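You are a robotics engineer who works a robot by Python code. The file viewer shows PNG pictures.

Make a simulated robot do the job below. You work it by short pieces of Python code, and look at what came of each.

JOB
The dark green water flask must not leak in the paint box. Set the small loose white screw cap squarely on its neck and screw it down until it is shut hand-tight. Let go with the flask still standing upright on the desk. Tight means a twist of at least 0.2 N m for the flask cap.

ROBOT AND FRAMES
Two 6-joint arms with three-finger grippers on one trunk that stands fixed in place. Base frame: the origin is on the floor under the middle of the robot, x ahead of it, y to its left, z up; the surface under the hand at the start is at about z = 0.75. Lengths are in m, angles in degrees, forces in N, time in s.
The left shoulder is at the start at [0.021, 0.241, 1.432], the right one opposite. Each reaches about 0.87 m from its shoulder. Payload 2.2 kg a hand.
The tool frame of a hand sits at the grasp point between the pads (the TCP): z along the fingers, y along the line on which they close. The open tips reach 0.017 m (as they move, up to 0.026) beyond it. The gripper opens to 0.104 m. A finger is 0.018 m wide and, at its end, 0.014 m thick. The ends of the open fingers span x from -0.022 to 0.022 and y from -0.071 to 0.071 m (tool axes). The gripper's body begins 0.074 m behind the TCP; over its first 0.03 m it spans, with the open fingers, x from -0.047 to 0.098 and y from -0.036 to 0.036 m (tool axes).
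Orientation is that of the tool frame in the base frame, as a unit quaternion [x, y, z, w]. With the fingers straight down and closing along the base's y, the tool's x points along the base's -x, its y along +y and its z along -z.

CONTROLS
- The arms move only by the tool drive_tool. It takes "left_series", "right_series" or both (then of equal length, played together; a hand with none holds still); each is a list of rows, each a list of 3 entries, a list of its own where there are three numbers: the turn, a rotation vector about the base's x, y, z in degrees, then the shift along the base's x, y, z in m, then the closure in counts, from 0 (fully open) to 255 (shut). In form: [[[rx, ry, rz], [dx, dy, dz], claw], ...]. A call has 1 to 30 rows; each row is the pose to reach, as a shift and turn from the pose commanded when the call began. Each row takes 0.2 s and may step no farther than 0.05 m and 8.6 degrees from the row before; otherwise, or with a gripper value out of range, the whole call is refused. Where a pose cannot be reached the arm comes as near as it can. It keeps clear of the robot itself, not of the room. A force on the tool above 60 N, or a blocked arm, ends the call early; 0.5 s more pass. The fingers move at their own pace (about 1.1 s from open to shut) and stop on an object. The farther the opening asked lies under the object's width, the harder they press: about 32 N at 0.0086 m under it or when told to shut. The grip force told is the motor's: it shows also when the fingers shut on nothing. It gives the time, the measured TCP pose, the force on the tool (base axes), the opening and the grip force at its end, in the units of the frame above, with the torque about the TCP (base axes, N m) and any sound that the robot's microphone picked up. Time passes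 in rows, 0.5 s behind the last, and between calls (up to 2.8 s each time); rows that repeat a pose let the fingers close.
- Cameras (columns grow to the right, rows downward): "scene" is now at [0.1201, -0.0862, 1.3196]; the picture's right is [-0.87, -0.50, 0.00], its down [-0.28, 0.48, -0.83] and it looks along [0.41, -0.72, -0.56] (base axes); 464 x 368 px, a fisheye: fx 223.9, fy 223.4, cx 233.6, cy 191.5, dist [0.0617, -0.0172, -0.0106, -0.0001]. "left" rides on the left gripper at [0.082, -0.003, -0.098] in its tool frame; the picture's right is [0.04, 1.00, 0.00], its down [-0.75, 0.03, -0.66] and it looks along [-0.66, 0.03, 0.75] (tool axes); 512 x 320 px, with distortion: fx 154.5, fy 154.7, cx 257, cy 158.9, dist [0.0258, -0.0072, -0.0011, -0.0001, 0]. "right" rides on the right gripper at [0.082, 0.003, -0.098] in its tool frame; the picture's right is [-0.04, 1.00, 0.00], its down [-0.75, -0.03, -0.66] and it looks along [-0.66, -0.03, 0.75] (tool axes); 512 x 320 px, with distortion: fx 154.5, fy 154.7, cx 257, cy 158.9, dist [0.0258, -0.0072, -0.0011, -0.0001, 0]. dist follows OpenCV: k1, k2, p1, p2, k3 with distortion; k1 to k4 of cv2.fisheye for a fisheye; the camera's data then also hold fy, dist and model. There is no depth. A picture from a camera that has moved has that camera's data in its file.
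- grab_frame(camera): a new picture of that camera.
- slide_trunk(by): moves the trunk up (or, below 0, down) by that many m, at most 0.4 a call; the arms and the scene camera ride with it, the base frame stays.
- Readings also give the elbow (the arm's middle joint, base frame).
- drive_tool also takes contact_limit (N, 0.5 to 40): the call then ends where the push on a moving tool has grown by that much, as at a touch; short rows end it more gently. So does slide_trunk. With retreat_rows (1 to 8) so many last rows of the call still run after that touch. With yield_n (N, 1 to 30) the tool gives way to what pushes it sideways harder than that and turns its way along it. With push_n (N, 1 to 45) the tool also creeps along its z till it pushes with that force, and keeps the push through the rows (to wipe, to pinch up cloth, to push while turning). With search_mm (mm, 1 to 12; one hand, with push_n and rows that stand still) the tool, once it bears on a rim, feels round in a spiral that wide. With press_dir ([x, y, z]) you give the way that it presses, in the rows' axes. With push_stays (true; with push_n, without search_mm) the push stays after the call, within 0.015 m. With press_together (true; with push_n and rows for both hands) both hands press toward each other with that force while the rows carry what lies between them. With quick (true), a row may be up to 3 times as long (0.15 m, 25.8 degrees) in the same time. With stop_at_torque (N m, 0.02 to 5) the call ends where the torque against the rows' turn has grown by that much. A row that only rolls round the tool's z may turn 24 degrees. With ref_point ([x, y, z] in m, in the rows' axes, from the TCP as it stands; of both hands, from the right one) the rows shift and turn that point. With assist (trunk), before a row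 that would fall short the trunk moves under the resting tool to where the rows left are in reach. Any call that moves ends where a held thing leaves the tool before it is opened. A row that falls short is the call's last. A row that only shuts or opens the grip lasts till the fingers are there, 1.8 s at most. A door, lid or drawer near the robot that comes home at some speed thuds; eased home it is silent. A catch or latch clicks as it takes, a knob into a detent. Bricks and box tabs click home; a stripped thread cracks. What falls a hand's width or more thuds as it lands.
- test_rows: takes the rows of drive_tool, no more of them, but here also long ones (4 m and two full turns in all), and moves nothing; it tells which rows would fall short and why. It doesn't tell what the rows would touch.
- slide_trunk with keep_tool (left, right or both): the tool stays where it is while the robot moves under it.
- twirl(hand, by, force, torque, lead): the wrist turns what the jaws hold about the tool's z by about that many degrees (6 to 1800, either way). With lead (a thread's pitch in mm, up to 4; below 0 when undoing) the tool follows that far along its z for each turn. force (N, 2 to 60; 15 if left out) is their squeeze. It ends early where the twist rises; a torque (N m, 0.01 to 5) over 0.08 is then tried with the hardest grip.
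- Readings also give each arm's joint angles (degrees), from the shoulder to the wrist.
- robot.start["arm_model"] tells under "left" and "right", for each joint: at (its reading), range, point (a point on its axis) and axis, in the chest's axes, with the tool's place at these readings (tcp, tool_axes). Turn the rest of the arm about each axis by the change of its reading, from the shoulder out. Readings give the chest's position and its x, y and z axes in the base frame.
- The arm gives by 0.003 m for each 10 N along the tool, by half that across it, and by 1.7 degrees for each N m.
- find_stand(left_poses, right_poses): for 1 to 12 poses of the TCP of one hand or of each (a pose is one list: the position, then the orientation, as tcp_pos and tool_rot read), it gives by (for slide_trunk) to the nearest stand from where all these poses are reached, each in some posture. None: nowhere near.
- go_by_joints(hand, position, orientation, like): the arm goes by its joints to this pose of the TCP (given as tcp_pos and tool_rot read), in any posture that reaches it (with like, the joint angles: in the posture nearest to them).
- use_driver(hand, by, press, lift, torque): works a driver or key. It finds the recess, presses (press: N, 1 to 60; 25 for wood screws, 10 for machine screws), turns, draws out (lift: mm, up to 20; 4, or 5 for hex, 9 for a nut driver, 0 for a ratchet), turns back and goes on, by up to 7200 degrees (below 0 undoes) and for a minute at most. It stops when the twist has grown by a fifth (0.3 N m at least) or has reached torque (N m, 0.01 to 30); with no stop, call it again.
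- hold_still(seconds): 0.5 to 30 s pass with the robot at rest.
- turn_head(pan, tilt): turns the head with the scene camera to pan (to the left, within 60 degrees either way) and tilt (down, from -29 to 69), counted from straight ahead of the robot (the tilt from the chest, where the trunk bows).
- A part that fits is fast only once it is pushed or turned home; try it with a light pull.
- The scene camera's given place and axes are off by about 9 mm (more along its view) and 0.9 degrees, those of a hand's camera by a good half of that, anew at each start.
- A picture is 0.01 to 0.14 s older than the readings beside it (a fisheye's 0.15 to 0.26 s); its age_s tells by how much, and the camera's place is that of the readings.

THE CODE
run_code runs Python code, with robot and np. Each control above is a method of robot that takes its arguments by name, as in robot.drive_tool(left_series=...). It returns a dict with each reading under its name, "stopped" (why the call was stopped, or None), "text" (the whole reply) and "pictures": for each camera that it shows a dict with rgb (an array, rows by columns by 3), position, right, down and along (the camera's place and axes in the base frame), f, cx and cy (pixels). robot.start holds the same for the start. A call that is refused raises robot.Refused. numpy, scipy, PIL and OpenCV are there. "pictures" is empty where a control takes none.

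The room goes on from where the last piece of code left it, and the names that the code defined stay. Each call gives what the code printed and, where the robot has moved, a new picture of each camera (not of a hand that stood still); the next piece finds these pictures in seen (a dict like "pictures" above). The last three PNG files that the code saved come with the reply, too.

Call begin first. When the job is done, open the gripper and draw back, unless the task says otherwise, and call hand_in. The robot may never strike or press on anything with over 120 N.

Request:
begin()

```text
The code runs in /workdir/runs/start0.
time_s: 0.0
left_tcp_pos: [0.4995, 0.2413, 1.0226]
left_tool_rot: [0.0, 1.0, 0.0, 0.0]
left_contact_force: [-0.1, -0.5, -0.5]
left_moment: [0.0, 0.0, -0.02]
left_gripper_width: 0.1039
left_gripper_force: 0.1
left_joint angles: [26.0, 0.0, 0.0, 87.7, 0.0, -113.5, 0.0]
left_elbow: [0.1996, 0.2412, 1.1362]
right_tcp_pos: [0.4292, -0.4526, 1.0849]
right_tool_rot: [0.0, 1.0, -0.001, 0.0]
right_contact_force: [-0.1, 0.1, 0.1]
right_moment: [-0.05, -0.03, -0.02]
right_gripper_width: 0.1039
right_gripper_force: 0.0
right_joint angles: [17.9, 40.1, 0.0, 98.3, 42.1, -114.0, 5.8]
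right_elbow: [0.1295, -0.4616, 1.1917]
trunk travel left (down, up): [-0.624, 0.118]
chest position: [0.0004, -0.0008, 1.4317]
chest axes: [[1.0, 0.0, -0.0033], [0.0, 1.0, 0.0001], [0.0033, -0.0001, 1.0]]
head pan, tilt: [-60.2, 33.9]
at 0 s; pictures: scene, right, left
```

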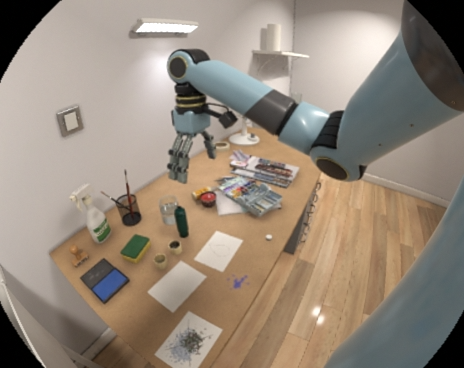

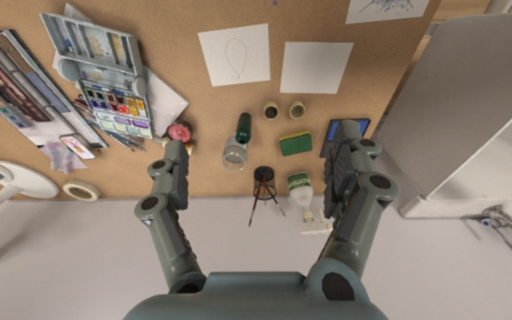

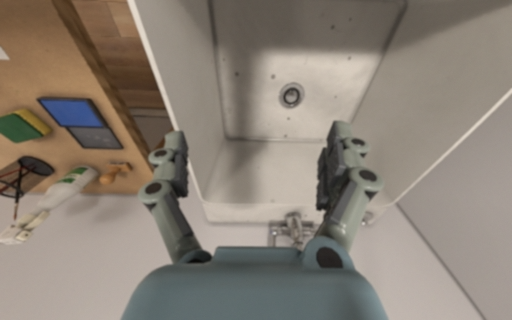

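```python
from PIL import Image
import cv2
print(robot.start.keys())
P=robot.start['pictures']
for k,p in P.items():
    print(k,{a:b for a,b in p.items() if a!='rgb'})
def save(p,name,box=None,s=3):
    im=p['rgb'] if isinstance(p,dict) else p
    im=np.array(im)
    if box is not None:
        im=im[box[1]:box[3],box[0]:box[2]]
    Image.fromarray(cv2.resize(im,None,fx=s,fy=s,interpolation=cv2.INTER_CUBIC)).save(name)
save(P['scene'],'a.png',(40,110,340,368),4)
save(P['right'],'b.png',None,3)
print(robot.start['arm_model'])
```

```text
dict_keys(['stopped', 'text', 'time_s', 'left_tcp_pos', 'left_tool_rot', 'left_contact_force', 'left_moment', 'left_gripper_width', 'left_gripper_force', 'left_joint angles', 'left_elbow', 'right_tcp_pos', 'right_tool_rot', 'right_contact_force', 'right_moment', 'right_gripper_width', 'right_gripper_force', 'right_joint angles', 'right_elbow', 'trunk travel left (down, up)', 'chest position', 'chest axes', 'head pan, tilt', 'pictures', 'arm_model'])
scene {'position': array([ 0.1201, -0.0862,  1.3196]), 'right': array([-8.674e-01, -4.976e-01,  3.000e-04]), 'down': array([-0.2779,  0.484 , -0.8298]), 'along': array([ 0.4128, -0.7199, -0.5581]), 'f': 223.9, 'cx': 233.6, 'cy': 191.5, 'fy': 223.4, 'dist': array([ 0.0617, -0.0172, -0.0106, -0.0001]), 'model': 'fisheye', 'age_s': 0.16}
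right {'position': array([ 0.3467, -0.4503,  1.1828]), 'right': array([0.0398, 0.9992, 0.0013]), 'down': array([ 0.7551, -0.0309,  0.6549]), 'along': array([ 0.6544, -0.025 , -0.7558]), 'f': 154.5, 'cx': 257.0, 'cy': 158.9, 'fy': 154.7, 'dist': array([ 0.0258, -0.0072, -0.0011, -0.0001,  0.    ]), 'model': 'radial', 'age_s': 0.042}
left {'position': array([0.4194, 0.2376, 1.1194]), 'right': array([-3.880e-02,  9.992e-01,  8.000e-04]), 'down': array([0.7554, 0.0288, 0.6546]), 'along': array([ 0.6541,  0.026 , -0.7559]), 'f': 154.5, 'cx': 257.0, 'cy': 158.9, 'fy': 154.7, 'dist': array([ 0.0258, -0.0072, -0.0011, -0.0001,  0.    ]), 'model': 'radial', 'age_s': 0.05}
{'left': {'at': [25.97, -0.02, 0.0, 87.67, -0.04, -113.47, -0.03], 'range': [[-66.0, 170.0], [-23.0, 147.0], [0.0, 0.0], [2.0, 144.0], [-164.0, 164.0], [-115.0, 115.0], [-172.0, 172.0]], 'point': [[0.0195, 0.1704, 0.0002], [0.0195, 0.2413, 0.0002], [0.0646, 0.2413, -0.0923], [0.1972, 0.2412, -0.2949], [0.3023, 0.2412, -0.2821], [0.4996, 0.2412, -0.1957], [0.4998, 0.2412, -0.2507]], 'axis': [[0.0, -1.0, 0.0001], [0.8989, 0.0, 0.4382], [0.0, 0.0, 0.0], [-0.0002, -1.0, 0.0005], [-0.916, 0.0, -0.4012], [0.0001, -1.0, -0.0002], [-0.0033, -0.0002, 1.0]], 'slides': [False, False, False, False, False, False, False], 'tcp': [0.5003, 0.2412, -0.4079], 'tool_axes': [[-1.0, 0.0005, -0.0033], [0.0005, 1.0, 0.0002], [0.0033, 0.0002, -1.0]]}, 'right': {'at': [17.86, 40.08, 0.0, 98.28, 42.13, -113.96, 5.79], 'range': [[-66.0, 170.0], [-23.0, 147.0], [0.0, 0.0], [2.0, 144.0], [-164.0, 164.0], [-115.0, 115.0], [-172.0, 172.0]], 'point': [[0.0195, -0.1701, 0.0003], [0.0195, -0.241, 0.0003], [0.0437, -0.3073, -0.0747], [0.1291, -0.462, -0.2403], [0.2324, -0.472, -0.2194], [0.4279, -0.452, -0.1313], [0.4281, -0.452, -0.1863]], 'axis':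 [[0.0, -1.0, 0.0001], [-0.9517, 0.0, -0.3071], [0.0, 0.0, 0.0], [-0.1977, -0.7651, 0.6128], [0.9079, 0.0928, 0.4088], [0.1014, -0.9948, 0.0007], [0.003, -0.0004, -1.0]], 'slides': [False, False, False, False, False, False, False], 'tcp': [0.4286, -0.4521, -0.3435], 'tool_axes': [[-1.0, -0.0004, -0.003], [-0.0004, 1.0, -0.0004], [0.003, -0.0004, -1.0]]}}
at 0 s; pictures: a.png, b.png
```

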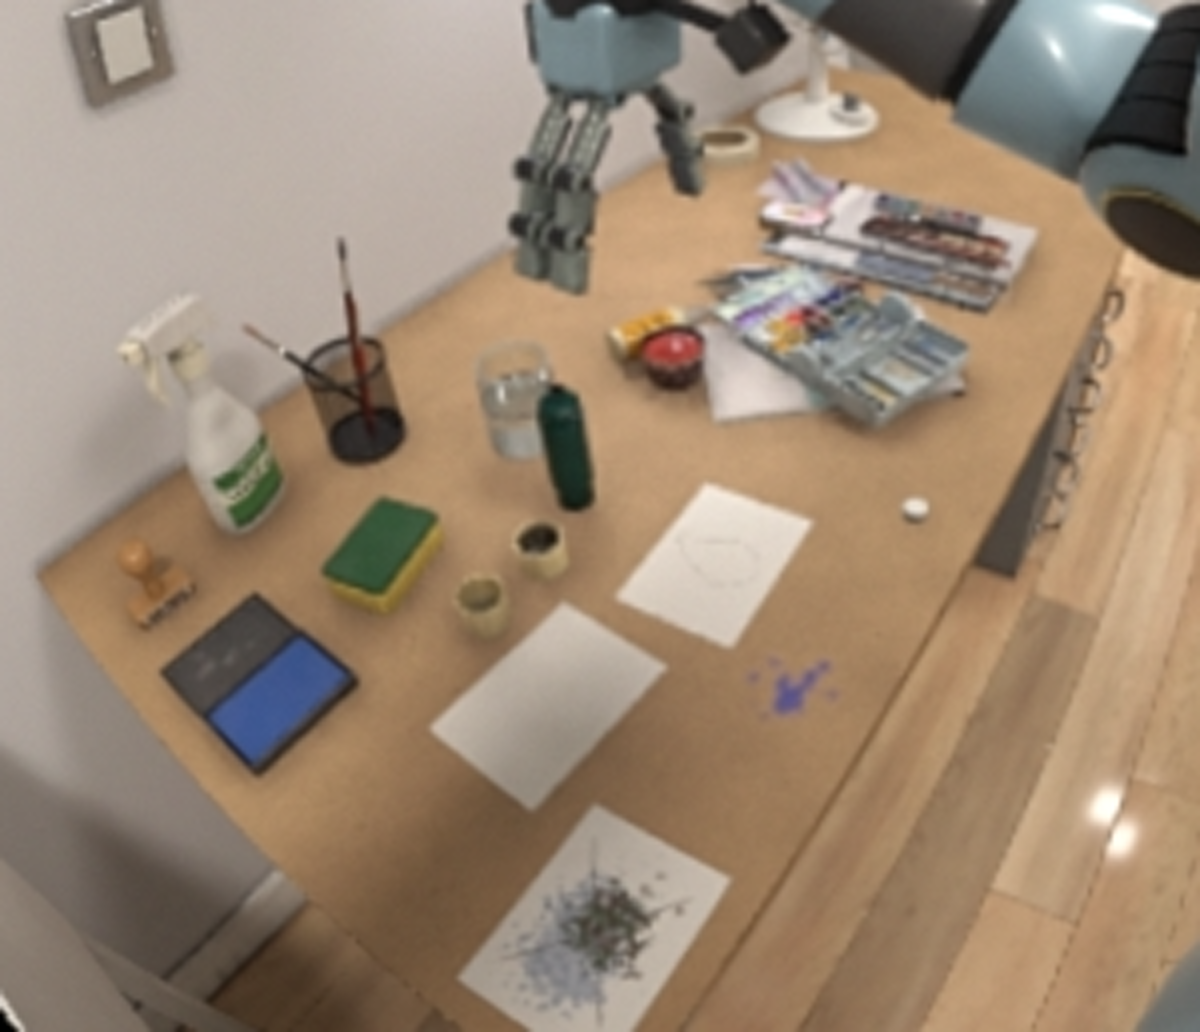

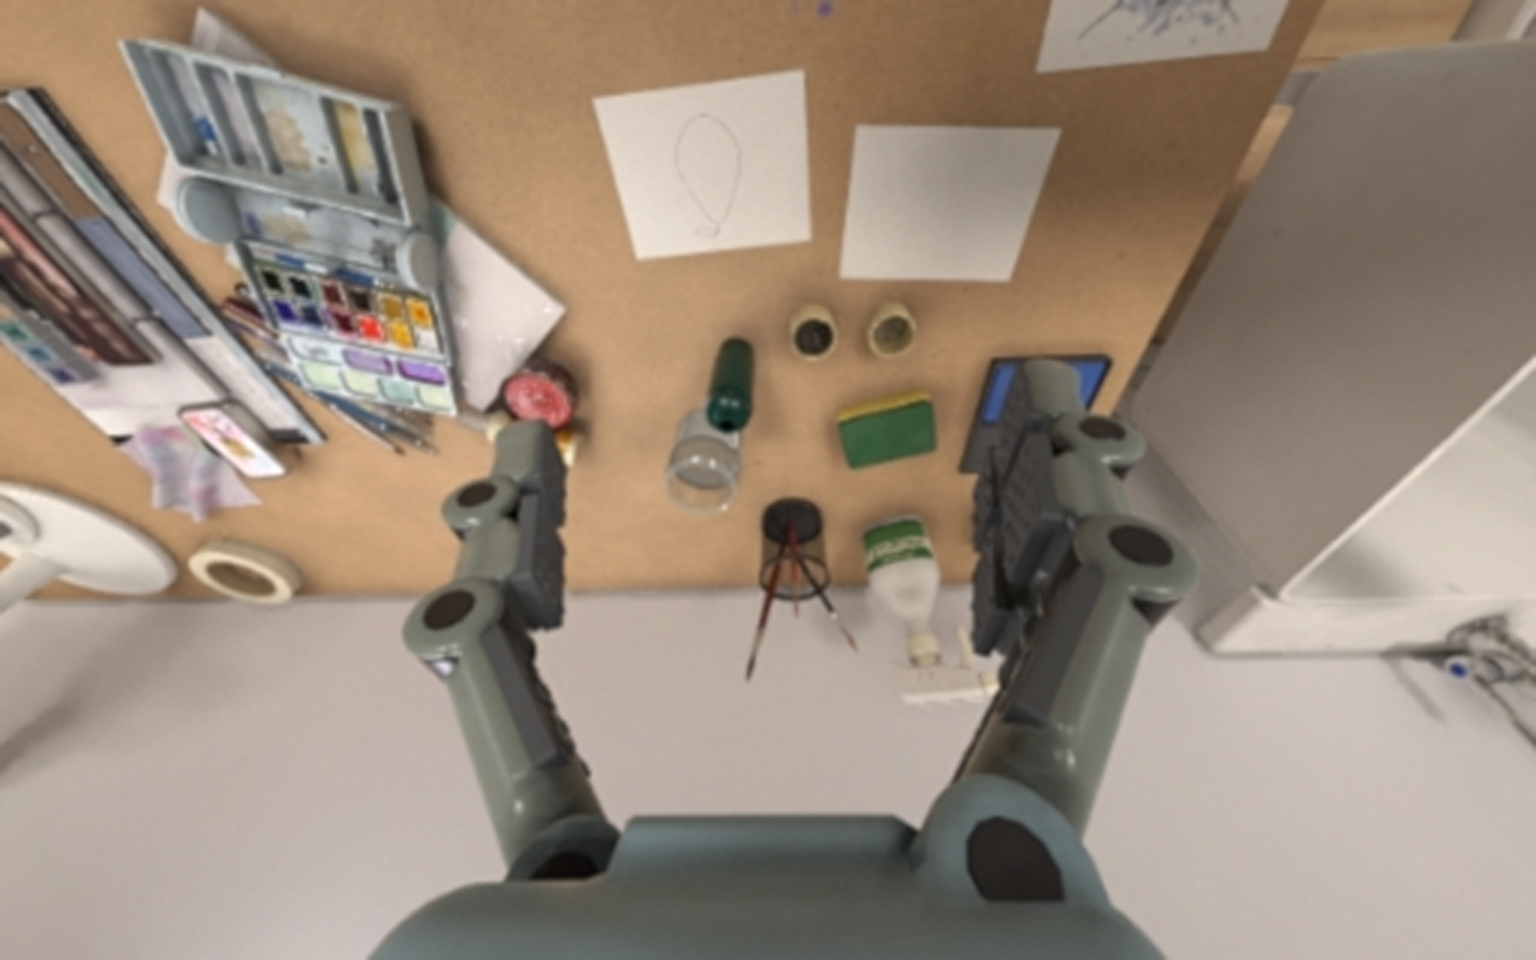

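```python
from scipy.spatial.transform import Rotation as R
def Kmat(p): return np.array([[p['f'],0,p['cx']],[0,p['fy'],p['cy']],[0,0,1.]])
def ray(p,u,v):
    pt=np.array([[[u,v]]],float)
    if p['model']=='fisheye': n=cv2.fisheye.undistortPoints(pt,Kmat(p),np.array(p['dist'],float))[0,0]
    else: n=cv2.undistortPoints(pt,Kmat(p),np.array(p['dist'],float))[0,0]
    d=n[0]*p['right']+n[1]*p['down']+p['along']
    return np.array(p['position']),d/np.linalg.norm(d)
def onz(p,u,v,z):
    o,d=ray(p,u,v); return o+d*(z-o[2])/d[2]
def proj(p,X):
    X=np.atleast_2d(np.array(X,float))-p['position']
    C=np.stack([X@p['right'],X@p['down'],X@p['along']],1)
    if p['model']=='fisheye':
        uv,_=cv2.fisheye.projectPoints(C[None],np.zeros(3),np.zeros(3),Kmat(p),np.array(p['dist'],float))
    else: uv,_=cv2.projectPoints(C,np.zeros(3),np.zeros(3),Kmat(p),np.array(p['dist'],float))
    return uv.reshape(-1,2)
def tri(rays):
    A=np.zeros((3,3));b=np.zeros(3)
    for o,d in rays:
        M=np.eye(3)-np.outer(d,d);A+=M;b+=M@o
    X=np.linalg.solve(A,b)
    return X,[np.linalg.norm(np.cross(X-o,d)) for o,d in rays]
S0,R0=P['scene'],P['right']
def s(u,v): return (40+(u+.5)/4-.5,110+(v+.5)/4-.5)
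def r_(u,v): return ((u+.5)/3-.5,(v+.5)/3-.5)
np.set_printoptions(precision=4,suppress=True)
for nm,a,b in [('flask top',(558,388),(729,423)),('paper c1',(708,484),(636,259)),('paper c2',(812,522),(594,99)),('paper c3',(731,647),(803,71)),('paper c4',(617,597),(810,239)),('cup1',(539,540),(813,338)),('cup2',(480,594),(891,334)),('glass top',(513,366),(702,480))]:
    print(nm,tri([ray(S0,*s(*a)),ray(R0,*r_(*b))]))
print('cap',onz(S0,*s(915,509),0.757))
print('flask base',onz(S0,*s(577,498),0.75),onz(R0,*r_(736,355),0.75))
for u,v in [(40,573),(690,1030),(975,565),(1120,260),(400,1000)]: print(onz(S0,*s(u,v),0.75))
```

```text
flask top (array([ 0.5557, -0.4917,  0.8764]), [np.float64(0.002047761377270054), np.float64(0.002047761377270042)])
paper c1 (array([ 0.4685, -0.5733,  0.7449]), [np.float64(0.0024614850590083913), np.float64(0.0024614850590083575)])
paper c2 (array([ 0.361 , -0.576 ,  0.7491]), [np.float64(0.00322303654199494), np.float64(0.0032230365419949384)])
paper c3 (array([ 0.3514, -0.4266,  0.7492]), [np.float64(0.0028475226753931836), np.float64(0.002847522675393333)])
paper c4 (array([ 0.4572, -0.4206,  0.7485]), [np.float64(0.0021132817411702695), np.float64(0.0021132817411703263)])
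cup1 (array([ 0.5339, -0.4184,  0.7744]), [np.float64(0.002072428459386383), np.float64(0.002072428459386274)])
cup2 (array([ 0.5331, -0.3471,  0.7763]), [np.float64(0.0028506821002970218), np.float64(0.0028506821002970127)])
glass top (array([ 0.6515, -0.5307,  0.8367]), [np.float64(0.0039152455256756214), np.float64(0.0039152455256758175)])
cap [ 0.2883 -0.6248  0.757 ]
flask base [ 0.5596 -0.4912  0.75  ] [ 0.5575 -0.4942  0.75  ]
[ 0.944  -0.1009  0.75  ]
[ 0.2238 -0.1682  0.75  ]
[ 0.2194 -0.5943  0.75  ]
[ 0.2204 -1.1938  0.75  ]
[ 0.3763 -0.0796  0.75  ]
at 0 s; pictures: none, as the robot has not moved
```

```python
r=robot.turn_head(pan=-12,tilt=42)
print(r['text'])
S1=robot.grab_frame(camera='scene')
print(S1.keys())
S1=S1['pictures']['scene']
save(S1,'a.png',None,3)
save(P['left'],'b.png',None,3)
def quat(z,x):
    z=np.array(z,float);z/=np.linalg.norm(z)
    x=np.array(x,float);x-=z*(x@z);x/=np.linalg.norm(x)
    return R.from_matrix(np.stack([x,np.cross(z,x),z],1)).as_quat()
for pos in [(0.557,-0.492,0.82),(0.45,-0.3,0.82),(0.4,-0.2,0.82),(0.45,-0.15,0.82),(0.35,-0.15,0.82)]:
    for yaw in [-90,-60]:
        for pit in [0,25]:
            z=[np.cos(np.radians(yaw))*np.cos(np.radians(pit)),np.sin(np.radians(yaw))*np.cos(np.radians(pit)),-np.sin(np.radians(pit))]
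            try:
                o=robot.find_stand(left_poses=[list(pos)+list(quat(z,[0,0,1]))])
                print(pos,yaw,pit,o['text'][:150])
            except Exception as e: print(e)
```

```text
time_s: 1.6
left_tcp_pos: [0.4995, 0.2413, 1.0226]
left_tool_rot: [0.0, 1.0, 0.0, 0.0]
left_contact_force: [1.0, 0.0, -0.2]
left_moment: [-0.01, 0.01, 0.03]
left_gripper_width: 0.1039
left_gripper_force: 0.0
left_joint angles: [26.0, 0.0, 0.0, 87.7, 0.0, -113.5, 0.0]
left_elbow: [0.1996, 0.2412, 1.1362]
right_tcp_pos: [0.4292, -0.4526, 1.0849]
right_tool_rot: [0.0, 1.0, -0.001, 0.0]
right_contact_force: [-0.7, -0.6, -0.9]
right_moment: [0.0, -0.01, 0.01]
right_gripper_width: 0.1039
right_gripper_force: 0.1
right_joint angles: [17.9, 40.1, 0.0, 98.3, 42.1, -114.0, 5.8]
right_elbow: [0.1295, -0.4616, 1.1917]
trunk travel left (down, up): [-0.624, 0.118]
chest position: [0.0004, -0.0008, 1.4317]
chest axes: [[1.0, 0.0, -0.0033], [0.0, 1.0, 0.0001], [0.0033, -0.0001, 1.0]]
head pan, tilt: [-12.0, 42.1]
dict_keys(['stopped', 'text', 'taken', 'pictures'])
(0.557, -0.492, 0.82) -90 0 by: None
(0.557, -0.492, 0.82) -90 25 by: None
(0.557, -0.492, 0.82) -60 0 by: None
(0.557, -0.492, 0.82) -60 25 by: None
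(0.45, -0.3, 0.82) -90 0 by: None
(0.45, -0.3, 0.82) -90 25 by: None
(0.45, -0.3, 0.82) -60 0 by: None
(0.45, -0.3, 0.82) -60 25 by: None
(0.4, -0.2, 0.82) -90 0 by: None
(0.4, -0.2, 0.82) -90 25 by: None
(0.4, -0.2, 0.82) -60 0 by: None
(0.4, -0.2, 0.82) -60 25 by: None
(0.45, -0.15, 0.82) -90 0 by: None
(0.45, -0.15, 0.82) -90 25 by: None
(0.45, -0.15, 0.82) -60 0 by: None
(0.45, -0.15, 0.82) -60 25 by: None
(0.35, -0.15, 0.82) -90 0 by: None
(0.35, -0.15, 0.82) -90 25 by: None
(0.35, -0.15, 0.82) -60 0 by: None
(0.35, -0.15, 0.82) -60 25 by: None
at 2 s; pictures: scene, a.png, b.png
```

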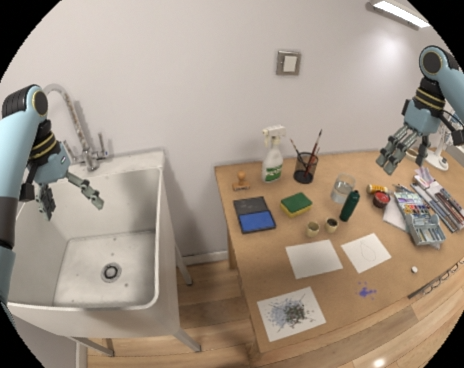

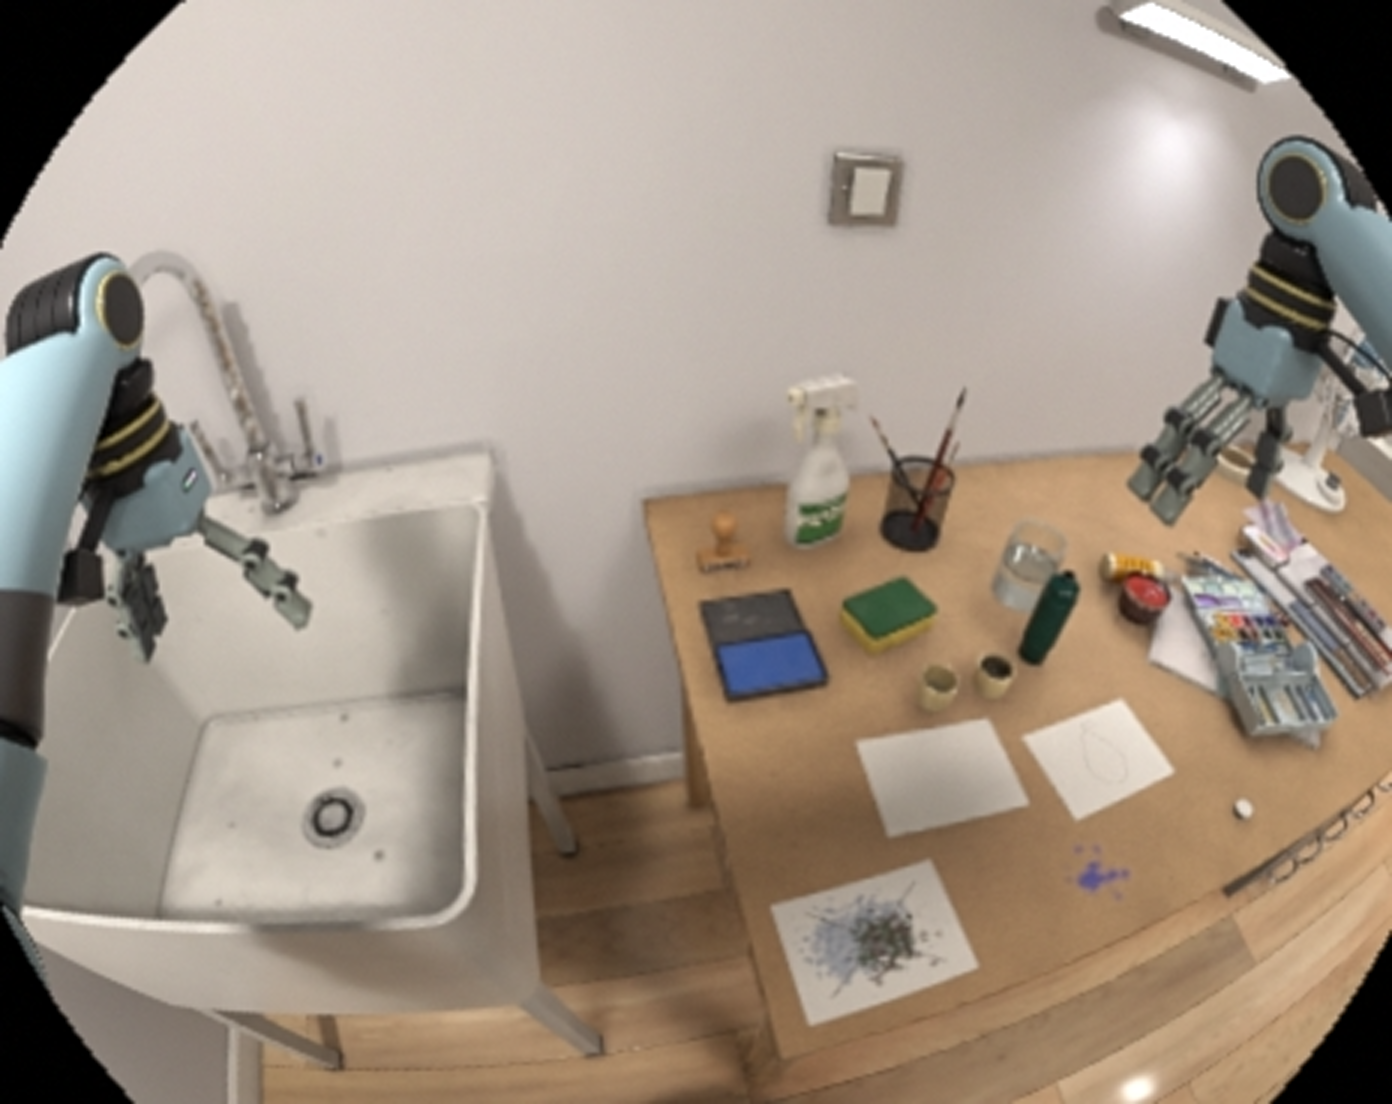

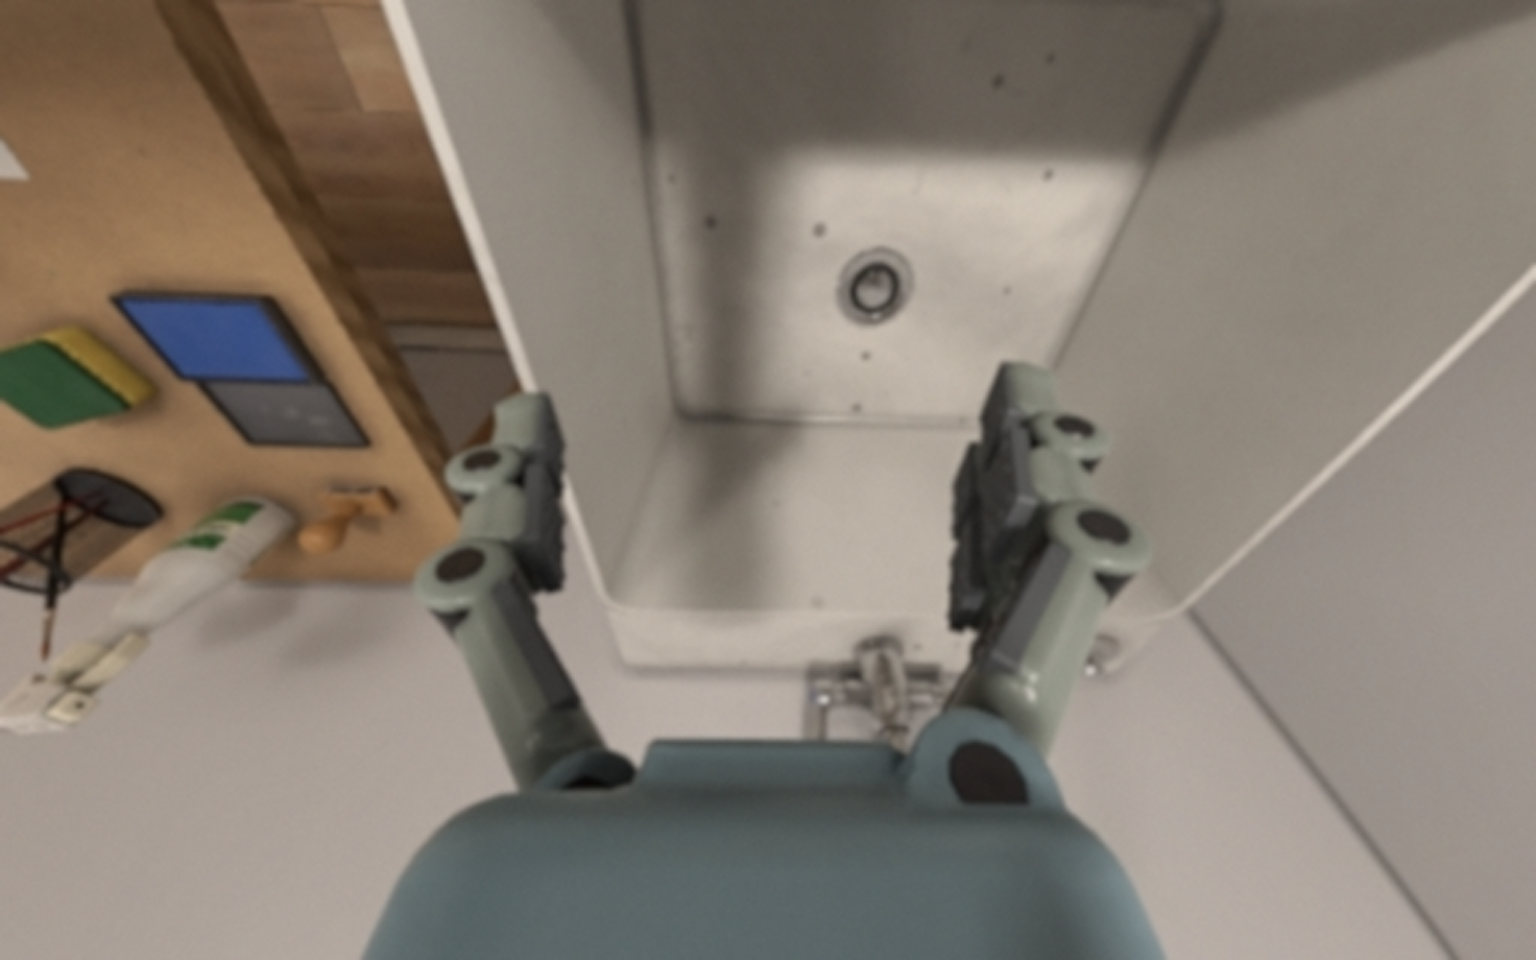

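```python
L0=P['left']
for nm,a,b in [('sink far corner',(483,506),(607,603)),('sink back corner',(493,452),(622,668)),('drain',(333,817),(875,286)),('pad corner',(727,699),(275,294)),('pad corner2',(828,683),(110,297))]:
    print(nm,tri([ray(S1,*r_(*a)),ray(L0,*r_(*b))]))
for z in [0.85,0.9,0.93]:
    print(z,onz(S1,*r_(465,915),z),onz(S1,*r_(483,506),z),onz(L0,*r_(400,0),z),onz(L0,*r_(607,603),z))
for uv in [(643,498),(785,1060),(720,800),(770,903),(930,860),(978,967),(813,1023),(857,740),(890,835),(1028,803),(990,720),(1243,808)]: print(uv,onz(S1,*r_(*uv),0.75))
AM=robot.start['arm_model']
def fk(hand,q):
    m=AM[hand]; T=np.eye(4); pts=[]
    for i in range(7):
        a=np.array(m['axis'][i]);p=np.array(m['point'][i])
        pts.append(T[:3,:3]@p+T[:3,3])
        if np.linalg.norm(a)<.5: continue
        Ri=R.from_rotvec(a/np.linalg.norm(a)*np.radians(q[i]-m['at'][i])).as_matrix()
        Ti=np.eye(4);Ti[:3,:3]=Ri;Ti[:3,3]=p-Ri@p
        T=T@Ti
    return T[:3,:3]@np.array(m['tcp'])+T[:3,3], T[:3,:3]@np.array(m['tool_axes']).T, np.array(pts)
from scipy.optimize import least_squares
idx=[0,1,3,4,5,6]
def ik(hand,pos,q4,chest,q0=None,n=6):
    m=AM[hand];rg=np.array(m['range'])[idx];Rt=R.from_quat(q4).as_matrix();best=[]
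    rs=np.random.RandomState(0)
    for k in range(n):
        x0=np.array(q0 if q0 is not None else m['at'])[idx] if k==0 else rs.uniform(rg[:,0],rg[:,1])*0.8
        x0=np.clip(x0,rg[:,0]+.5,rg[:,1]-.5)
        def f(x):
            q=np.zeros(7);q[idx]=x
            p,Rm,_=fk(hand,q)
            return np.r_[(p+chest-pos),0.2*R.from_matrix(Rm@Rt.T).as_rotvec()]
        o=least_squares(f,x0,bounds=(rg[:,0],rg[:,1]),max_nfev=60)
        q=np.zeros(7);q[idx]=o.x
        best.append((np.linalg.norm(o.fun),q))
    best.sort(key=lambda t:round(t[0],3))
    return best
def zdir(yaw,pit): return np.array([np.cos(np.radians(yaw))*np.cos(np.radians(pit)),np.sin(np.radians(yaw))*np.cos(np.radians(pit)),-np.sin(np.radians(pit))])
for pos in [(0.45,-0.13,0.82),(0.5,-0.13,0.82),(0.45,-0.1,0.82),(0.45,-0.05,0.82),(0.45,-0.1,1.0),(0.45,-0.05,1.0),(0.45,0,1.0)]:
    for yaw in [-90,-70]:
        for pit in [0,25]:
            o=robot.find_stand(left_poses=[list(pos)+list(quat(zdir(yaw,pit),[0,0,1]))])
            print(pos,yaw,pit,o['text'][:150])
```

```text
sink far corner (array([0.8001, 0.098 , 0.8682]), [np.float64(0.0019645553387964737), np.float64(0.0019645553387965054)])
sink back corner (array([0.9227, 0.0912, 0.8675]), [np.float64(0.000546860268543855), np.float64(0.0005468602685438494)])
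drain (array([0.5934, 0.3592, 0.5888]), [np.float64(0.00019208364219152493), np.float64(0.00019208364219149671)])
pad corner (array([ 0.5638, -0.1314,  0.7595]), [np.float64(0.0006604111788402617), np.float64(0.0006604111788402414)])
pad corner2 (array([ 0.5619, -0.2391,  0.7678]), [np.float64(0.005348423371721515), np.float64(0.005348423371721704)])
0.85 [0.3439 0.1103 0.85  ] [0.8304 0.1034 0.85  ] [0.4056 0.0879 0.85  ] [0.824  0.0888 0.85  ]
0.9 [0.3239 0.0961 0.9   ] [0.757  0.0899 0.9   ] [0.4081 0.1157 0.9   ] [0.7489 0.1164 0.9   ]
0.93 [0.3119 0.0875 0.93  ] [0.713  0.0818 0.93  ] [0.4097 0.1324 0.93  ] [0.7038 0.133  0.93  ]
(643, 498) [ 0.9429 -0.1005  0.75  ]
(785, 1060) [ 0.2189 -0.0956  0.75  ]
(720, 800) [ 0.4577 -0.0999  0.75  ]
(770, 903) [ 0.35   -0.1182  0.75  ]
(930, 860) [ 0.351  -0.2677  0.75  ]
(978, 967) [ 0.245  -0.2698  0.75  ]
(813, 1023) [ 0.242  -0.1243  0.75  ]
(857, 740) [ 0.4921 -0.248   0.75  ]
(890, 835) [ 0.385  -0.2413  0.75  ]
(1028, 803) [ 0.3762 -0.3879  0.75  ]
(990, 720) [ 0.4784 -0.3969  0.75  ]
(1243, 808) [ 0.2792 -0.6367  0.75  ]
(0.45, -0.13, 0.82) -90 0 by: None
(0.45, -0.13, 0.82) -90 25 by: None
(0.45, -0.13, 0.82) -70 0 by: None
(0.45, -0.13, 0.82) -70 25 by: None
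(0.5, -0.13, 0.82) -90 0 by: None
(0.5, -0.13, 0.82) -90 25 by: None
(0.5, -0.13, 0.82) -70 0 by: None
(0.5, -0.13, 0.82) -70 25 by: None
(0.45, -0.1, 0.82) -90 0 by: None
(0.45, -0.1, 0.82) -90 25 by: None
(0.45, -0.1, 0.82) -70 0 by: None
(0.45, -0.1, 0.82) -70 25 by: None
(0.45, -0.05, 0.82) -90 0 by: None
(0.45, -0.05, 0.82) -90 25 by: None
(0.45, -0.05, 0.82) -70 0 by: None
(0.45, -0.05, 0.82) -70 25 by: None
(0.45, -0.1, 1.0) -90 0 by: None
(0.45, -0.1, 1.0) -90 25 by: None
(0.45, -0.1, 1.0) -70 0 by: None
(0.45, -0.1, 1.0) -70 25 by: None
(0.45, -0.05, 1.0) -90 0 by: 0.0
(0.45, -0.05, 1.0) -90 25 by: None
(0.45, -0.05, 1.0) -70 0 by: None
(0.45, -0.05, 1.0) -70 25 by: None
(0.45, 0, 1.0) -90 0 by: -0.2
(0.45, 0, 1.0) -90 25 by: -0.1
(0.45, 0, 1.0) -70 0 by: -0.1
(0.45, 0, 1.0) -70 25 by: 0.1
at 2 s; pictures: scene
```

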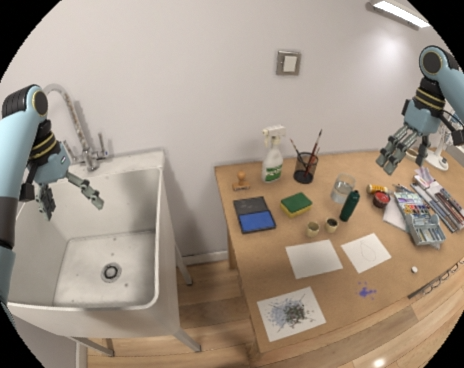

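```python
import time
t=time.time()
for x in [0.3,0.4,0.5,0.6]:
  for z in [0.82,0.95,1.1]:
    out=[]
    for y in [-0.02,-0.06,-0.09,-0.12,-0.15]:
        res=[]
        for yaw,pit in [(-90,0),(-90,15)]:
            o=robot.find_stand(left_poses=[[x,y,z]+list(quat(zdir(yaw,pit),[0,0,1]))])
            res.append(o['text'][4:9])
        out.append((y,res))
    print('L',x,z,out, round(time.time()-t))
    if time.time()-t>100: break
```

```text
L 0.3 0.82 [(-0.02, ['-0.2', '-0.1']), (-0.06, ['None', 'None']), (-0.09, ['None', 'None']), (-0.12, ['None', 'None']), (-0.15, ['None', 'None'])] 1
L 0.3 0.95 [(-0.02, ['-0.1', '0.0']), (-0.06, ['None', 'None']), (-0.09, ['None', 'None']), (-0.12, ['None', 'None']), (-0.15, ['None', 'None'])] 1
L 0.3 1.1 [(-0.02, ['0.1', '-0.6']), (-0.06, ['None', 'None']), (-0.09, ['None', 'None']), (-0.12, ['None', 'None']), (-0.15, ['None', 'None'])] 2
L 0.4 0.82 [(-0.02, ['-0.3', '-0.2']), (-0.06, ['None', 'None']), (-0.09, ['None', 'None']), (-0.12, ['None', 'None']), (-0.15, ['None', 'None'])] 3
L 0.4 0.95 [(-0.02, ['-0.1', '0.0']), (-0.06, ['None', 'None']), (-0.09, ['None', 'None']), (-0.12, ['None', 'None']), (-0.15, ['None', 'None'])] 4
L 0.4 1.1 [(-0.02, ['0.0', '0.1']), (-0.06, ['None', 'None']), (-0.09, ['None', 'None']), (-0.12, ['None', 'None']), (-0.15, ['None', 'None'])] 4
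L 0.5 0.82 [(-0.02, ['-0.4', '-0.3']), (-0.06, ['-0.2', 'None']), (-0.09, ['None', 'None']), (-0.12, ['None', 'None']), (-0.15, ['None', 'None'])] 5
L 0.5 0.95 [(-0.02, ['-0.3', '-0.2']), (-0.06, ['-0.1', 'None']), (-0.09, ['None', 'None']), (-0.12, ['None', 'None']), (-0.15, ['None', 'None'])] 6
L 0.5 1.1 [(-0.02, ['-0.1', '-0.1']), (-0.06, ['-0.4', '-0.4']), (-0.09, ['None', 'None']), (-0.12, ['None', 'None']), (-0.15, ['None', 'None'])] 7
L 0.6 0.82 [(-0.02, ['-0.5', '-0.5']), (-0.06, ['-0.5', '-0.5']), (-0.09, ['-0.5', '-0.4']), (-0.12, ['None', '-0.3']), (-0.15, ['None', 'None'])] 7
L 0.6 0.95 [(-0.02, ['-0.5', '-0.4']), (-0.06, ['-0.5', '-0.5']), (-0.09, ['-0.5', '-0.5']), (-0.12, ['-0.3', 'None']), (-0.15, ['None', 'None'])] 8
L 0.6 1.1 [(-0.02, ['-0.4', '-0.4']), (-0.06, ['-0.4', '-0.4']), (-0.09, ['-0.4', '-0.4']), (-0.12, ['-0.4', '-0.4']), (-0.15, ['None', 'None'])] 9
at 2 s; pictures: scene
```

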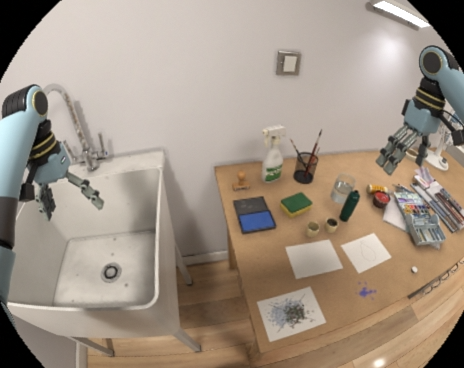

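```python
t=time.time()
for x in [0.3,0.4,0.5,0.6]:
  for z in [0.88,1.0,1.15]:
    out=[]
    for y in [-0.02,-0.06,-0.10,-0.14,-0.18,-0.22]:
        o=robot.find_stand(right_poses=[[x,y,z,0,1,0,0]])
        out.append((y,o['text'][4:9]))
    print('R',x,z,out, round(time.time()-t))
o=robot.test_rows(left_series=[[[-90,0,0],[0,-0.2,0],0],[[-90,0,0],[0,-0.3,0],0],[[-90,0,0],[0,-0.36,0],0]])
print(o['text'])
o=robot.test_rows(right_series=[[[0,0,0],[0,0.2,0],0],[[0,0,0],[0,0.3,0],0],[[0,0,0],[0,0.4,0],0]])
print(o['text'])
```

```text
R 0.3 0.88 [(-0.02, 'None'), (-0.06, 'None'), (-0.1, 'None'), (-0.14, 'None'), (-0.18, '0.1'), (-0.22, '0.0')] 0
R 0.3 1.0 [(-0.02, 'None'), (-0.06, 'None'), (-0.1, 'None'), (-0.14, 'None'), (-0.18, 'None'), (-0.22, '0.1')] 1
R 0.3 1.15 [(-0.02, 'None'), (-0.06, 'None'), (-0.1, 'None'), (-0.14, 'None'), (-0.18, 'None'), (-0.22, 'None')] 1
R 0.4 0.88 [(-0.02, 'None'), (-0.06, 'None'), (-0.1, 'None'), (-0.14, 'None'), (-0.18, '0.1'), (-0.22, '0.0')] 2
R 0.4 1.0 [(-0.02, 'None'), (-0.06, 'None'), (-0.1, 'None'), (-0.14, 'None'), (-0.18, 'None'), (-0.22, '0.1')] 2
R 0.4 1.15 [(-0.02, 'None'), (-0.06, 'None'), (-0.1, 'None'), (-0.14, 'None'), (-0.18, 'None'), (-0.22, 'None')] 3
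R 0.5 0.88 [(-0.02, 'None'), (-0.06, 'None'), (-0.1, 'None'), (-0.14, 'None'), (-0.18, '-0.1'), (-0.22, '-0.1')] 3
R 0.5 1.0 [(-0.02, 'None'), (-0.06, 'None'), (-0.1, 'None'), (-0.14, 'None'), (-0.18, '0.0'), (-0.22, '0.0')] 3
R 0.5 1.15 [(-0.02, 'None'), (-0.06, 'None'), (-0.1, 'None'), (-0.14, 'None'), (-0.18, 'None'), (-0.22, 'None')] 4
R 0.6 0.88 [(-0.02, 'None'), (-0.06, 'None'), (-0.1, '-0.2'), (-0.14, '-0.2'), (-0.18, '-0.2'), (-0.22, '-0.2')] 4
R 0.6 1.0 [(-0.02, 'None'), (-0.06, 'None'), (-0.1, '-0.1'), (-0.14, '-0.1'), (-0.18, '-0.1'), (-0.22, '-0.1')] 5
R 0.6 1.15 [(-0.02, 'None'), (-0.06, 'None'), (-0.1, '0.0'), (-0.14, '0.1'), (-0.18, '0.1'), (-0.22, '0.1')] 5
left hand would fall short: row 3 (row 3: the arm would meet the robot's body; short by 0.022 m and 0.0 degrees; no clear posture reaches the last pose from here; with assist the robot looks for a place from which the rows are in reach)
right hand would fall short: row 1, 2, 3 (row 1: joint 5 at its end (1 is at the shoulder); short by 0.182 m and 0.0 degrees; no clear posture reaches the last pose from here; with assist the robot looks for a place from which the rows are in reach)
at 2 s; pictures: scene
```

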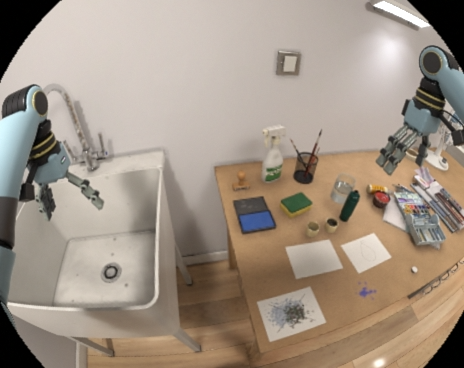

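```python
def qdown(yaw): # yaw about base z from the start orientation
    return (R.from_euler('z',yaw,degrees=True)*R.from_quat([0,1,0,0])).as_quat()
for ps in [[[0.283,-0.63,0.765]],[[0.283,-0.63,0.765],[0.283,-0.63,0.9]],[[0.557,-0.492,0.87]],[[0.557,-0.492,0.87],[0.557,-0.492,0.97]],[[0.283,-0.63,0.765],[0.283,-0.63,0.9],[0.557,-0.492,0.87],[0.557,-0.492,0.97]]]:
    print(ps,robot.find_stand(right_poses=[p+list(qdown(0)) for p in ps])['text'])
for dz in [0,-0.08,-0.12,-0.16,-0.2]:
    ch=np.array([0,0,1.432+dz])
    for p in [[0.283,-0.63,0.765],[0.283,-0.63,0.92],[0.557,-0.492,0.87],[0.557,-0.492,0.97]]:
        b=ik('right',np.array(p),qdown(0),ch,n=1)[0]; print(dz,p,round(b[0],4),b[1].round(0))
for x in [0.55,0.6,0.65]:
  for y in [-0.09,-0.11,-0.13]:
    out=[]
    for z in [0.82,0.95,1.0]:
      for pit in [0,15]:
        out.append((z,pit,robot.find_stand(left_poses=[[x,y,z]+list(quat(zdir(-90,pit),[0,0,1]))],right_poses=[[x,y,z+0.07,0,1,0,0]])['text'][4:9]))
    print(x,y,out)
```

```text
[[0.283, -0.63, 0.765]] by: -0.2
[[0.283, -0.63, 0.765], [0.283, -0.63, 0.9]] by: None
[[0.557, -0.492, 0.87]] by: -0.5
[[0.557, -0.492, 0.87], [0.557, -0.492, 0.97]] by: None
[[0.283, -0.63, 0.765], [0.283, -0.63, 0.9], [0.557, -0.492, 0.87], [0.557, -0.492, 0.97]] by: None
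0 [0.283, -0.63, 0.765] 0.0 [ 13.  38.   0.  29.  47. -55. -41.]
0 [0.283, -0.63, 0.92] 0.0 [-15.  60.   0.  76.  64. -69. -13.]
0 [0.557, -0.492, 0.87] 0.0194 [ 51.  21.   0.  11.  15. -60. -23.]
0 [0.557, -0.492, 0.97] 0.0 [ 45.  24.   0.  38.  17. -86. -19.]
-0.08 [0.283, -0.63, 0.765] 0.0 [ -4.  48.   0.  60.  53. -67. -23.]
-0.08 [0.283, -0.63, 0.92] 0.0015 [-40.  90.   0.  87.  92. -51.  -4.]
-0.08 [0.557, -0.492, 0.87] 0.0 [ 47.  24.   0.  32.  16. -81. -20.]
-0.08 [0.557, -0.492, 0.97] 0.0 [  44.   27.    0.   53.   19. -100.  -16.]
-0.12 [0.283, -0.63, 0.765] 0.0 [-10.  54.   0.  70.  58. -69. -18.]
-0.12 [0.283, -0.63, 0.92] 0.0192 [-33.  90.   0.  86.  93. -61.  -5.]
-0.12 [0.557, -0.492, 0.87] 0.0 [ 44.  25.   0.  43.  18. -90. -18.]
-0.12 [0.557, -0.492, 0.97] 0.0 [  46.   28.    0.   58.   20. -106.  -15.]
-0.16 [0.283, -0.63, 0.765] 0.0 [-15.  61.   0.  77.  65. -69. -12.]
-0.16 [0.283, -0.63, 0.92] 0.0332 [-26.  90.   0.  86.  93. -71.  -5.]
-0.16 [0.557, -0.492, 0.87] 0.0 [ 44.  26.   0.  51.  19. -97. -16.]
-0.16 [0.557, -0.492, 0.97] 0.0 [  48.   29.    0.   61.   20. -111.  -14.]
-0.2 [0.283, -0.63, 0.765] 0.0 [-23.  71.   0.  83.  74. -65.  -7.]
-0.2 [0.283, -0.63, 0.92] 0.0438 [-19.  90.   0.  85.  93. -80.  -5.]
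-0.2 [0.557, -0.492, 0.87] 0.0 [  45.   27.    0.   56.   20. -103.  -15.]
-0.2 [0.557, -0.492, 0.97] 0.0051 [  51.   29.    0.   62.   20. -115.  -14.]
0.55 -0.09 [(0.82, 0, 'None'), (0.82, 15, 'None'), (0.95, 0, 'None'), (0.95, 15, 'None'), (1.0, 0, 'None'), (1.0, 15, 'None')]
0.55 -0.11 [(0.82, 0, 'None'), (0.82, 15, 'None'), (0.95, 0, 'None'), (0.95, 15, 'None'), (1.0, 0, 'None'), (1.0, 15, 'None')]
0.55 -0.13 [(0.82, 0, 'None'), (0.82, 15, 'None'), (0.95, 0, 'None'), (0.95, 15, 'None'), (1.0, 0, 'None'), (1.0, 15, 'None')]
0.6 -0.09 [(0.82, 0, 'None'), (0.82, 15, 'None'), (0.95, 0, 'None'), (0.95, 15, 'None'), (1.0, 0, 'None'), (1.0, 15, 'None')]
0.6 -0.11 [(0.82, 0, 'None'), (0.82, 15, 'None'), (0.95, 0, 'None'), (0.95, 15, 'None'), (1.0, 0, 'None'), (1.0, 15, 'None')]
0.6 -0.13 [(0.82, 0, 'None'), (0.82, 15, 'None'), (0.95, 0, 'None'), (0.95, 15, 'None'), (1.0, 0, 'None'), (1.0, 15, 'None')]
0.65 -0.09 [(0.82, 0, 'None'), (0.82, 15, 'None'), (0.95, 0, 'None'), (0.95, 15, 'None'), (1.0, 0, 'None'), (1.0, 15, 'None')]
0.65 -0.11 [(0.82, 0, 'None'), (0.82, 15, 'None'), (0.95, 0, 'None'), (0.95, 15, 'None'), (1.0, 0, 'None'), (1.0, 15, 'None')]
0.65 -0.13 [(0.82, 0, 'None'), (0.82, 15, 'None'), (0.95, 0, 'None'), (0.95, 15, 'None'), (1.0, 0, 'None'), (1.0, 15, 'None')]
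at 2 s; pictures: scene
```

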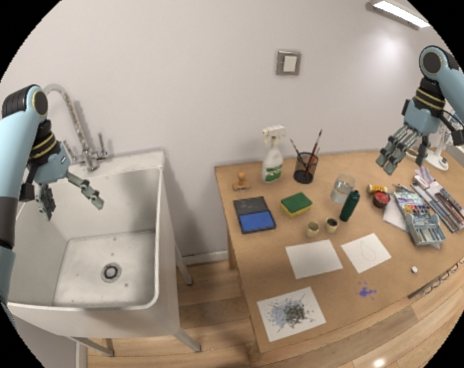

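```python
cur=np.array([0.4292,-0.4526,1.0849])
for p in [[0.557,-0.492,1.0],[0.557,-0.492,0.97],[0.557,-0.492,0.93],[0.557,-0.492,0.87],[0.283,-0.63,0.9],[0.283,-0.63,0.82],[0.283,-0.63,0.765],[0.40,-0.45,0.87],[0.35,-0.35,0.87]]:
    print(p,robot.test_rows(right_series=[[[0,0,0],list(np.array(p)-cur),0]])['text'])
    print('   ',robot.find_stand(right_poses=[p+[0,1,0,0]])['text'])
```

```text
[0.557, -0.492, 1.0] every row is in reach
    by: -0.1
[0.557, -0.492, 0.97] every row is in reach
    by: -0.1
[0.557, -0.492, 0.93] every row is in reach
    by: -0.4
[0.557, -0.492, 0.87] right hand would fall short: row 1 (row 1: the arm is stretched; short by 0.026 m and 0.0 degrees; the last pose is in reach with the trunk moved by -0.05 m; with assist the robot looks for a place from which the rows are in reach)
    by: -0.5
[0.283, -0.63, 0.9] every row is in reach
    by: 0.0
[0.283, -0.63, 0.82] every row is in reach
    by: -0.1
[0.283, -0.63, 0.765] every row is in reach
    by: -0.2
[0.4, -0.45, 0.87] every row is in reach
    by: -0.1
[0.35, -0.35, 0.87] every row is in reach
    by: 0.0
at 2 s; pictures: scene
```

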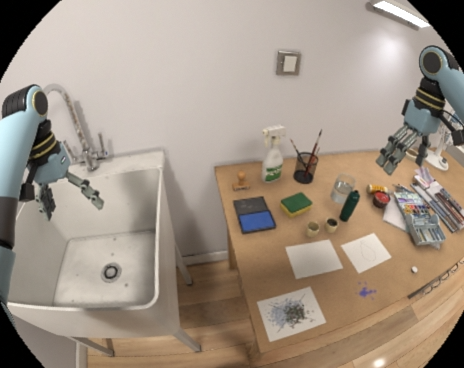

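```python
for nm,a,b in [('brush1',(341,241),(748,679)),('brush2',(246,328),(857,651))]:
    print(nm,tri([ray(S0,*s(*a)),ray(R0,*r_(*b))]))
last={}
def brief(r,h='right'):
    last.update(r)
    print('t',r['time_s'],'stop:',r['stopped'],'pos',np.array(r[h+'_tcp_pos']),'rot',np.array(r[h+'_tool_rot']),'F',r[h+'_contact_force'],'M',r[h+'_moment'],'w',r[h+'_gripper_width'],'gf',r[h+'_gripper_force'],'q',r[h+'_joint angles'])
    known=('time_s','left_','right_','trunk travel','chest','head pan')
    for l in r['text'].split('\n'):
        if not l.startswith(known): print('   >>',l)
claw={'right':0,'left':0}
def goto(pos=None,q4=None,h='right',c=None,step=0.025,astep=6,hold=1,**kw):
    p0=np.array(last[h+'_tcp_pos']);R0_=R.from_quat(last[h+'_tool_rot'])
    d=np.zeros(3) if pos is None else np.array(pos)-p0
    rv=np.zeros(3) if q4 is None else np.degrees((R.from_quat(q4)*R0_.inv()).as_rotvec())
    return rel(d,rv,h,c,step,astep,hold,**kw)
def rel(d=(0,0,0),rv=(0,0,0),h='right',c=None,step=0.025,astep=6,hold=1,**kw):
    d=np.array(d,float);rv=np.array(rv,float)
    if c is not None: claw[h]=c
    n=max(1,int(np.ceil(np.linalg.norm(d)/step)),int(np.ceil(np.linalg.norm(rv)/astep)))
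    assert n+hold<=30,n
    rows=[[list(rv*k/n),list(d*k/n),claw[h]] for k in range(1,n+1)]
    rows+= [rows[-1]]*hold
    r=robot.drive_tool(**{h+'_series':rows},**kw); brief(r,h); return r
def pic(c='right'): return robot.grab_frame(camera=c)['pictures'][c]
brief(robot.hold_still(seconds=0.5))
goto([0.50,-0.48,1.08],qdown(0))
r=robot.slide_trunk(by=-0.1); brief(r); print(r['text'])
robot.turn_head(pan=-48,tilt=42)
goto([0.52,-0.49,0.97],qdown(0))
V=[]
def snap():
    r=robot.hold_still(seconds=0.5); last.update(r)
    p=pic(); p['tcp']=np.array(r['right_tcp_pos']);p['rot']=np.array(r['right_tool_rot']); V.append(p); return p
p=snap(); save(p,'a.png',None,3)
```

```text
brush1 (array([ 0.8363, -0.4952,  0.9439]), [np.float64(0.002240588246793592), np.float64(0.002240588246793458)])
brush2 (array([ 0.8395, -0.3737,  0.9128]), [np.float64(0.0022195544912250913), np.float64(0.00221955449122495)])
t 2.1 stop: None pos [ 0.4292 -0.4526  1.0849] rot [ 0.     1.    -0.001  0.   ] F [0.3, 0.1, -0.2] M [-0.01, 0.01, -0.02] w 0.1039 gf 0.1 q [17.9, 40.1, 0.0, 98.3, 42.1, -114.0, 5.8]
t 3.4 stop: None pos [ 0.5007 -0.4775  1.0781] rot [ 0.     1.    -0.001 -0.001] F [0.6, 0.5, 0.1] M [0.03, 0.01, 0.0] w 0.1039 gf 0.2 q [32.2, 32.4, 0.0, 77.6, 29.2, -111.4, -7.1]
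   >> right joints allow a turn about the tool's z of: [180.0, -160.0]
t 5.2 stop: None pos [ 0.5012 -0.4802  0.9815] rot [ 0.     1.    -0.001  0.   ] F [0.0, 0.5, -0.2] M [0.02, -0.01, 0.01] w 0.1039 gf 0.0 q [32.3, 33.1, 0.0, 78.5, 30.1, -111.6, -6.8]
time_s: 5.2
left_tcp_pos: [0.501, 0.2408, 0.9217]
left_tool_rot: [0.0, 1.0, 0.0, 0.0]
left_contact_force: [0.0, 0.1, -0.8]
left_moment: [0.0, 0.01, 0.0]
left_gripper_width: 0.1039
left_gripper_force: 0.2
left_joint angles: [26.2, 0.0, 0.0, 88.5, 0.0, -113.8, 0.0]
left_elbow: [0.1971, 0.2419, 1.0372]
right_tcp_pos: [0.5012, -0.4802, 0.9815]
right_tool_rot: [0.0, 1.0, -0.001, 0.0]
right_contact_force: [0.0, 0.5, -0.2]
right_moment: [0.02, -0.01, 0.01]
right_gripper_width: 0.1039
right_gripper_force: 0.0
right_joint angles: [32.3, 33.1, 0.0, 78.5, 30.1, -111.6, -6.8]
right_elbow: [0.1972, -0.4305, 1.1018]
trunk travel left (down, up): [-0.524, 0.218]
chest position: [0.0029, 0.0005, 1.3319]
chest axes: [[0.9999, 0.0, -0.0147], [0.0, 1.0, 0.0001], [0.0147, -0.0001, 0.9999]]
head pan, tilt: [-12.0, 42.1]
t 7.4 stop: None pos [ 0.5185 -0.4895  0.9685] rot [ 0.     1.    -0.001 -0.001] F [-0.2, 0.2, 0.3] M [-0.02, -0.02, -0.03] w 0.1039 gf 0.0 q [35.9, 31.3, 0.0, 70.7, 26.6, -108.3, -10.4]
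   >> right joints allow a turn about the tool's z of: [180.0, -160.0]
at 8 s; pictures: scene, right, left, a.png
```

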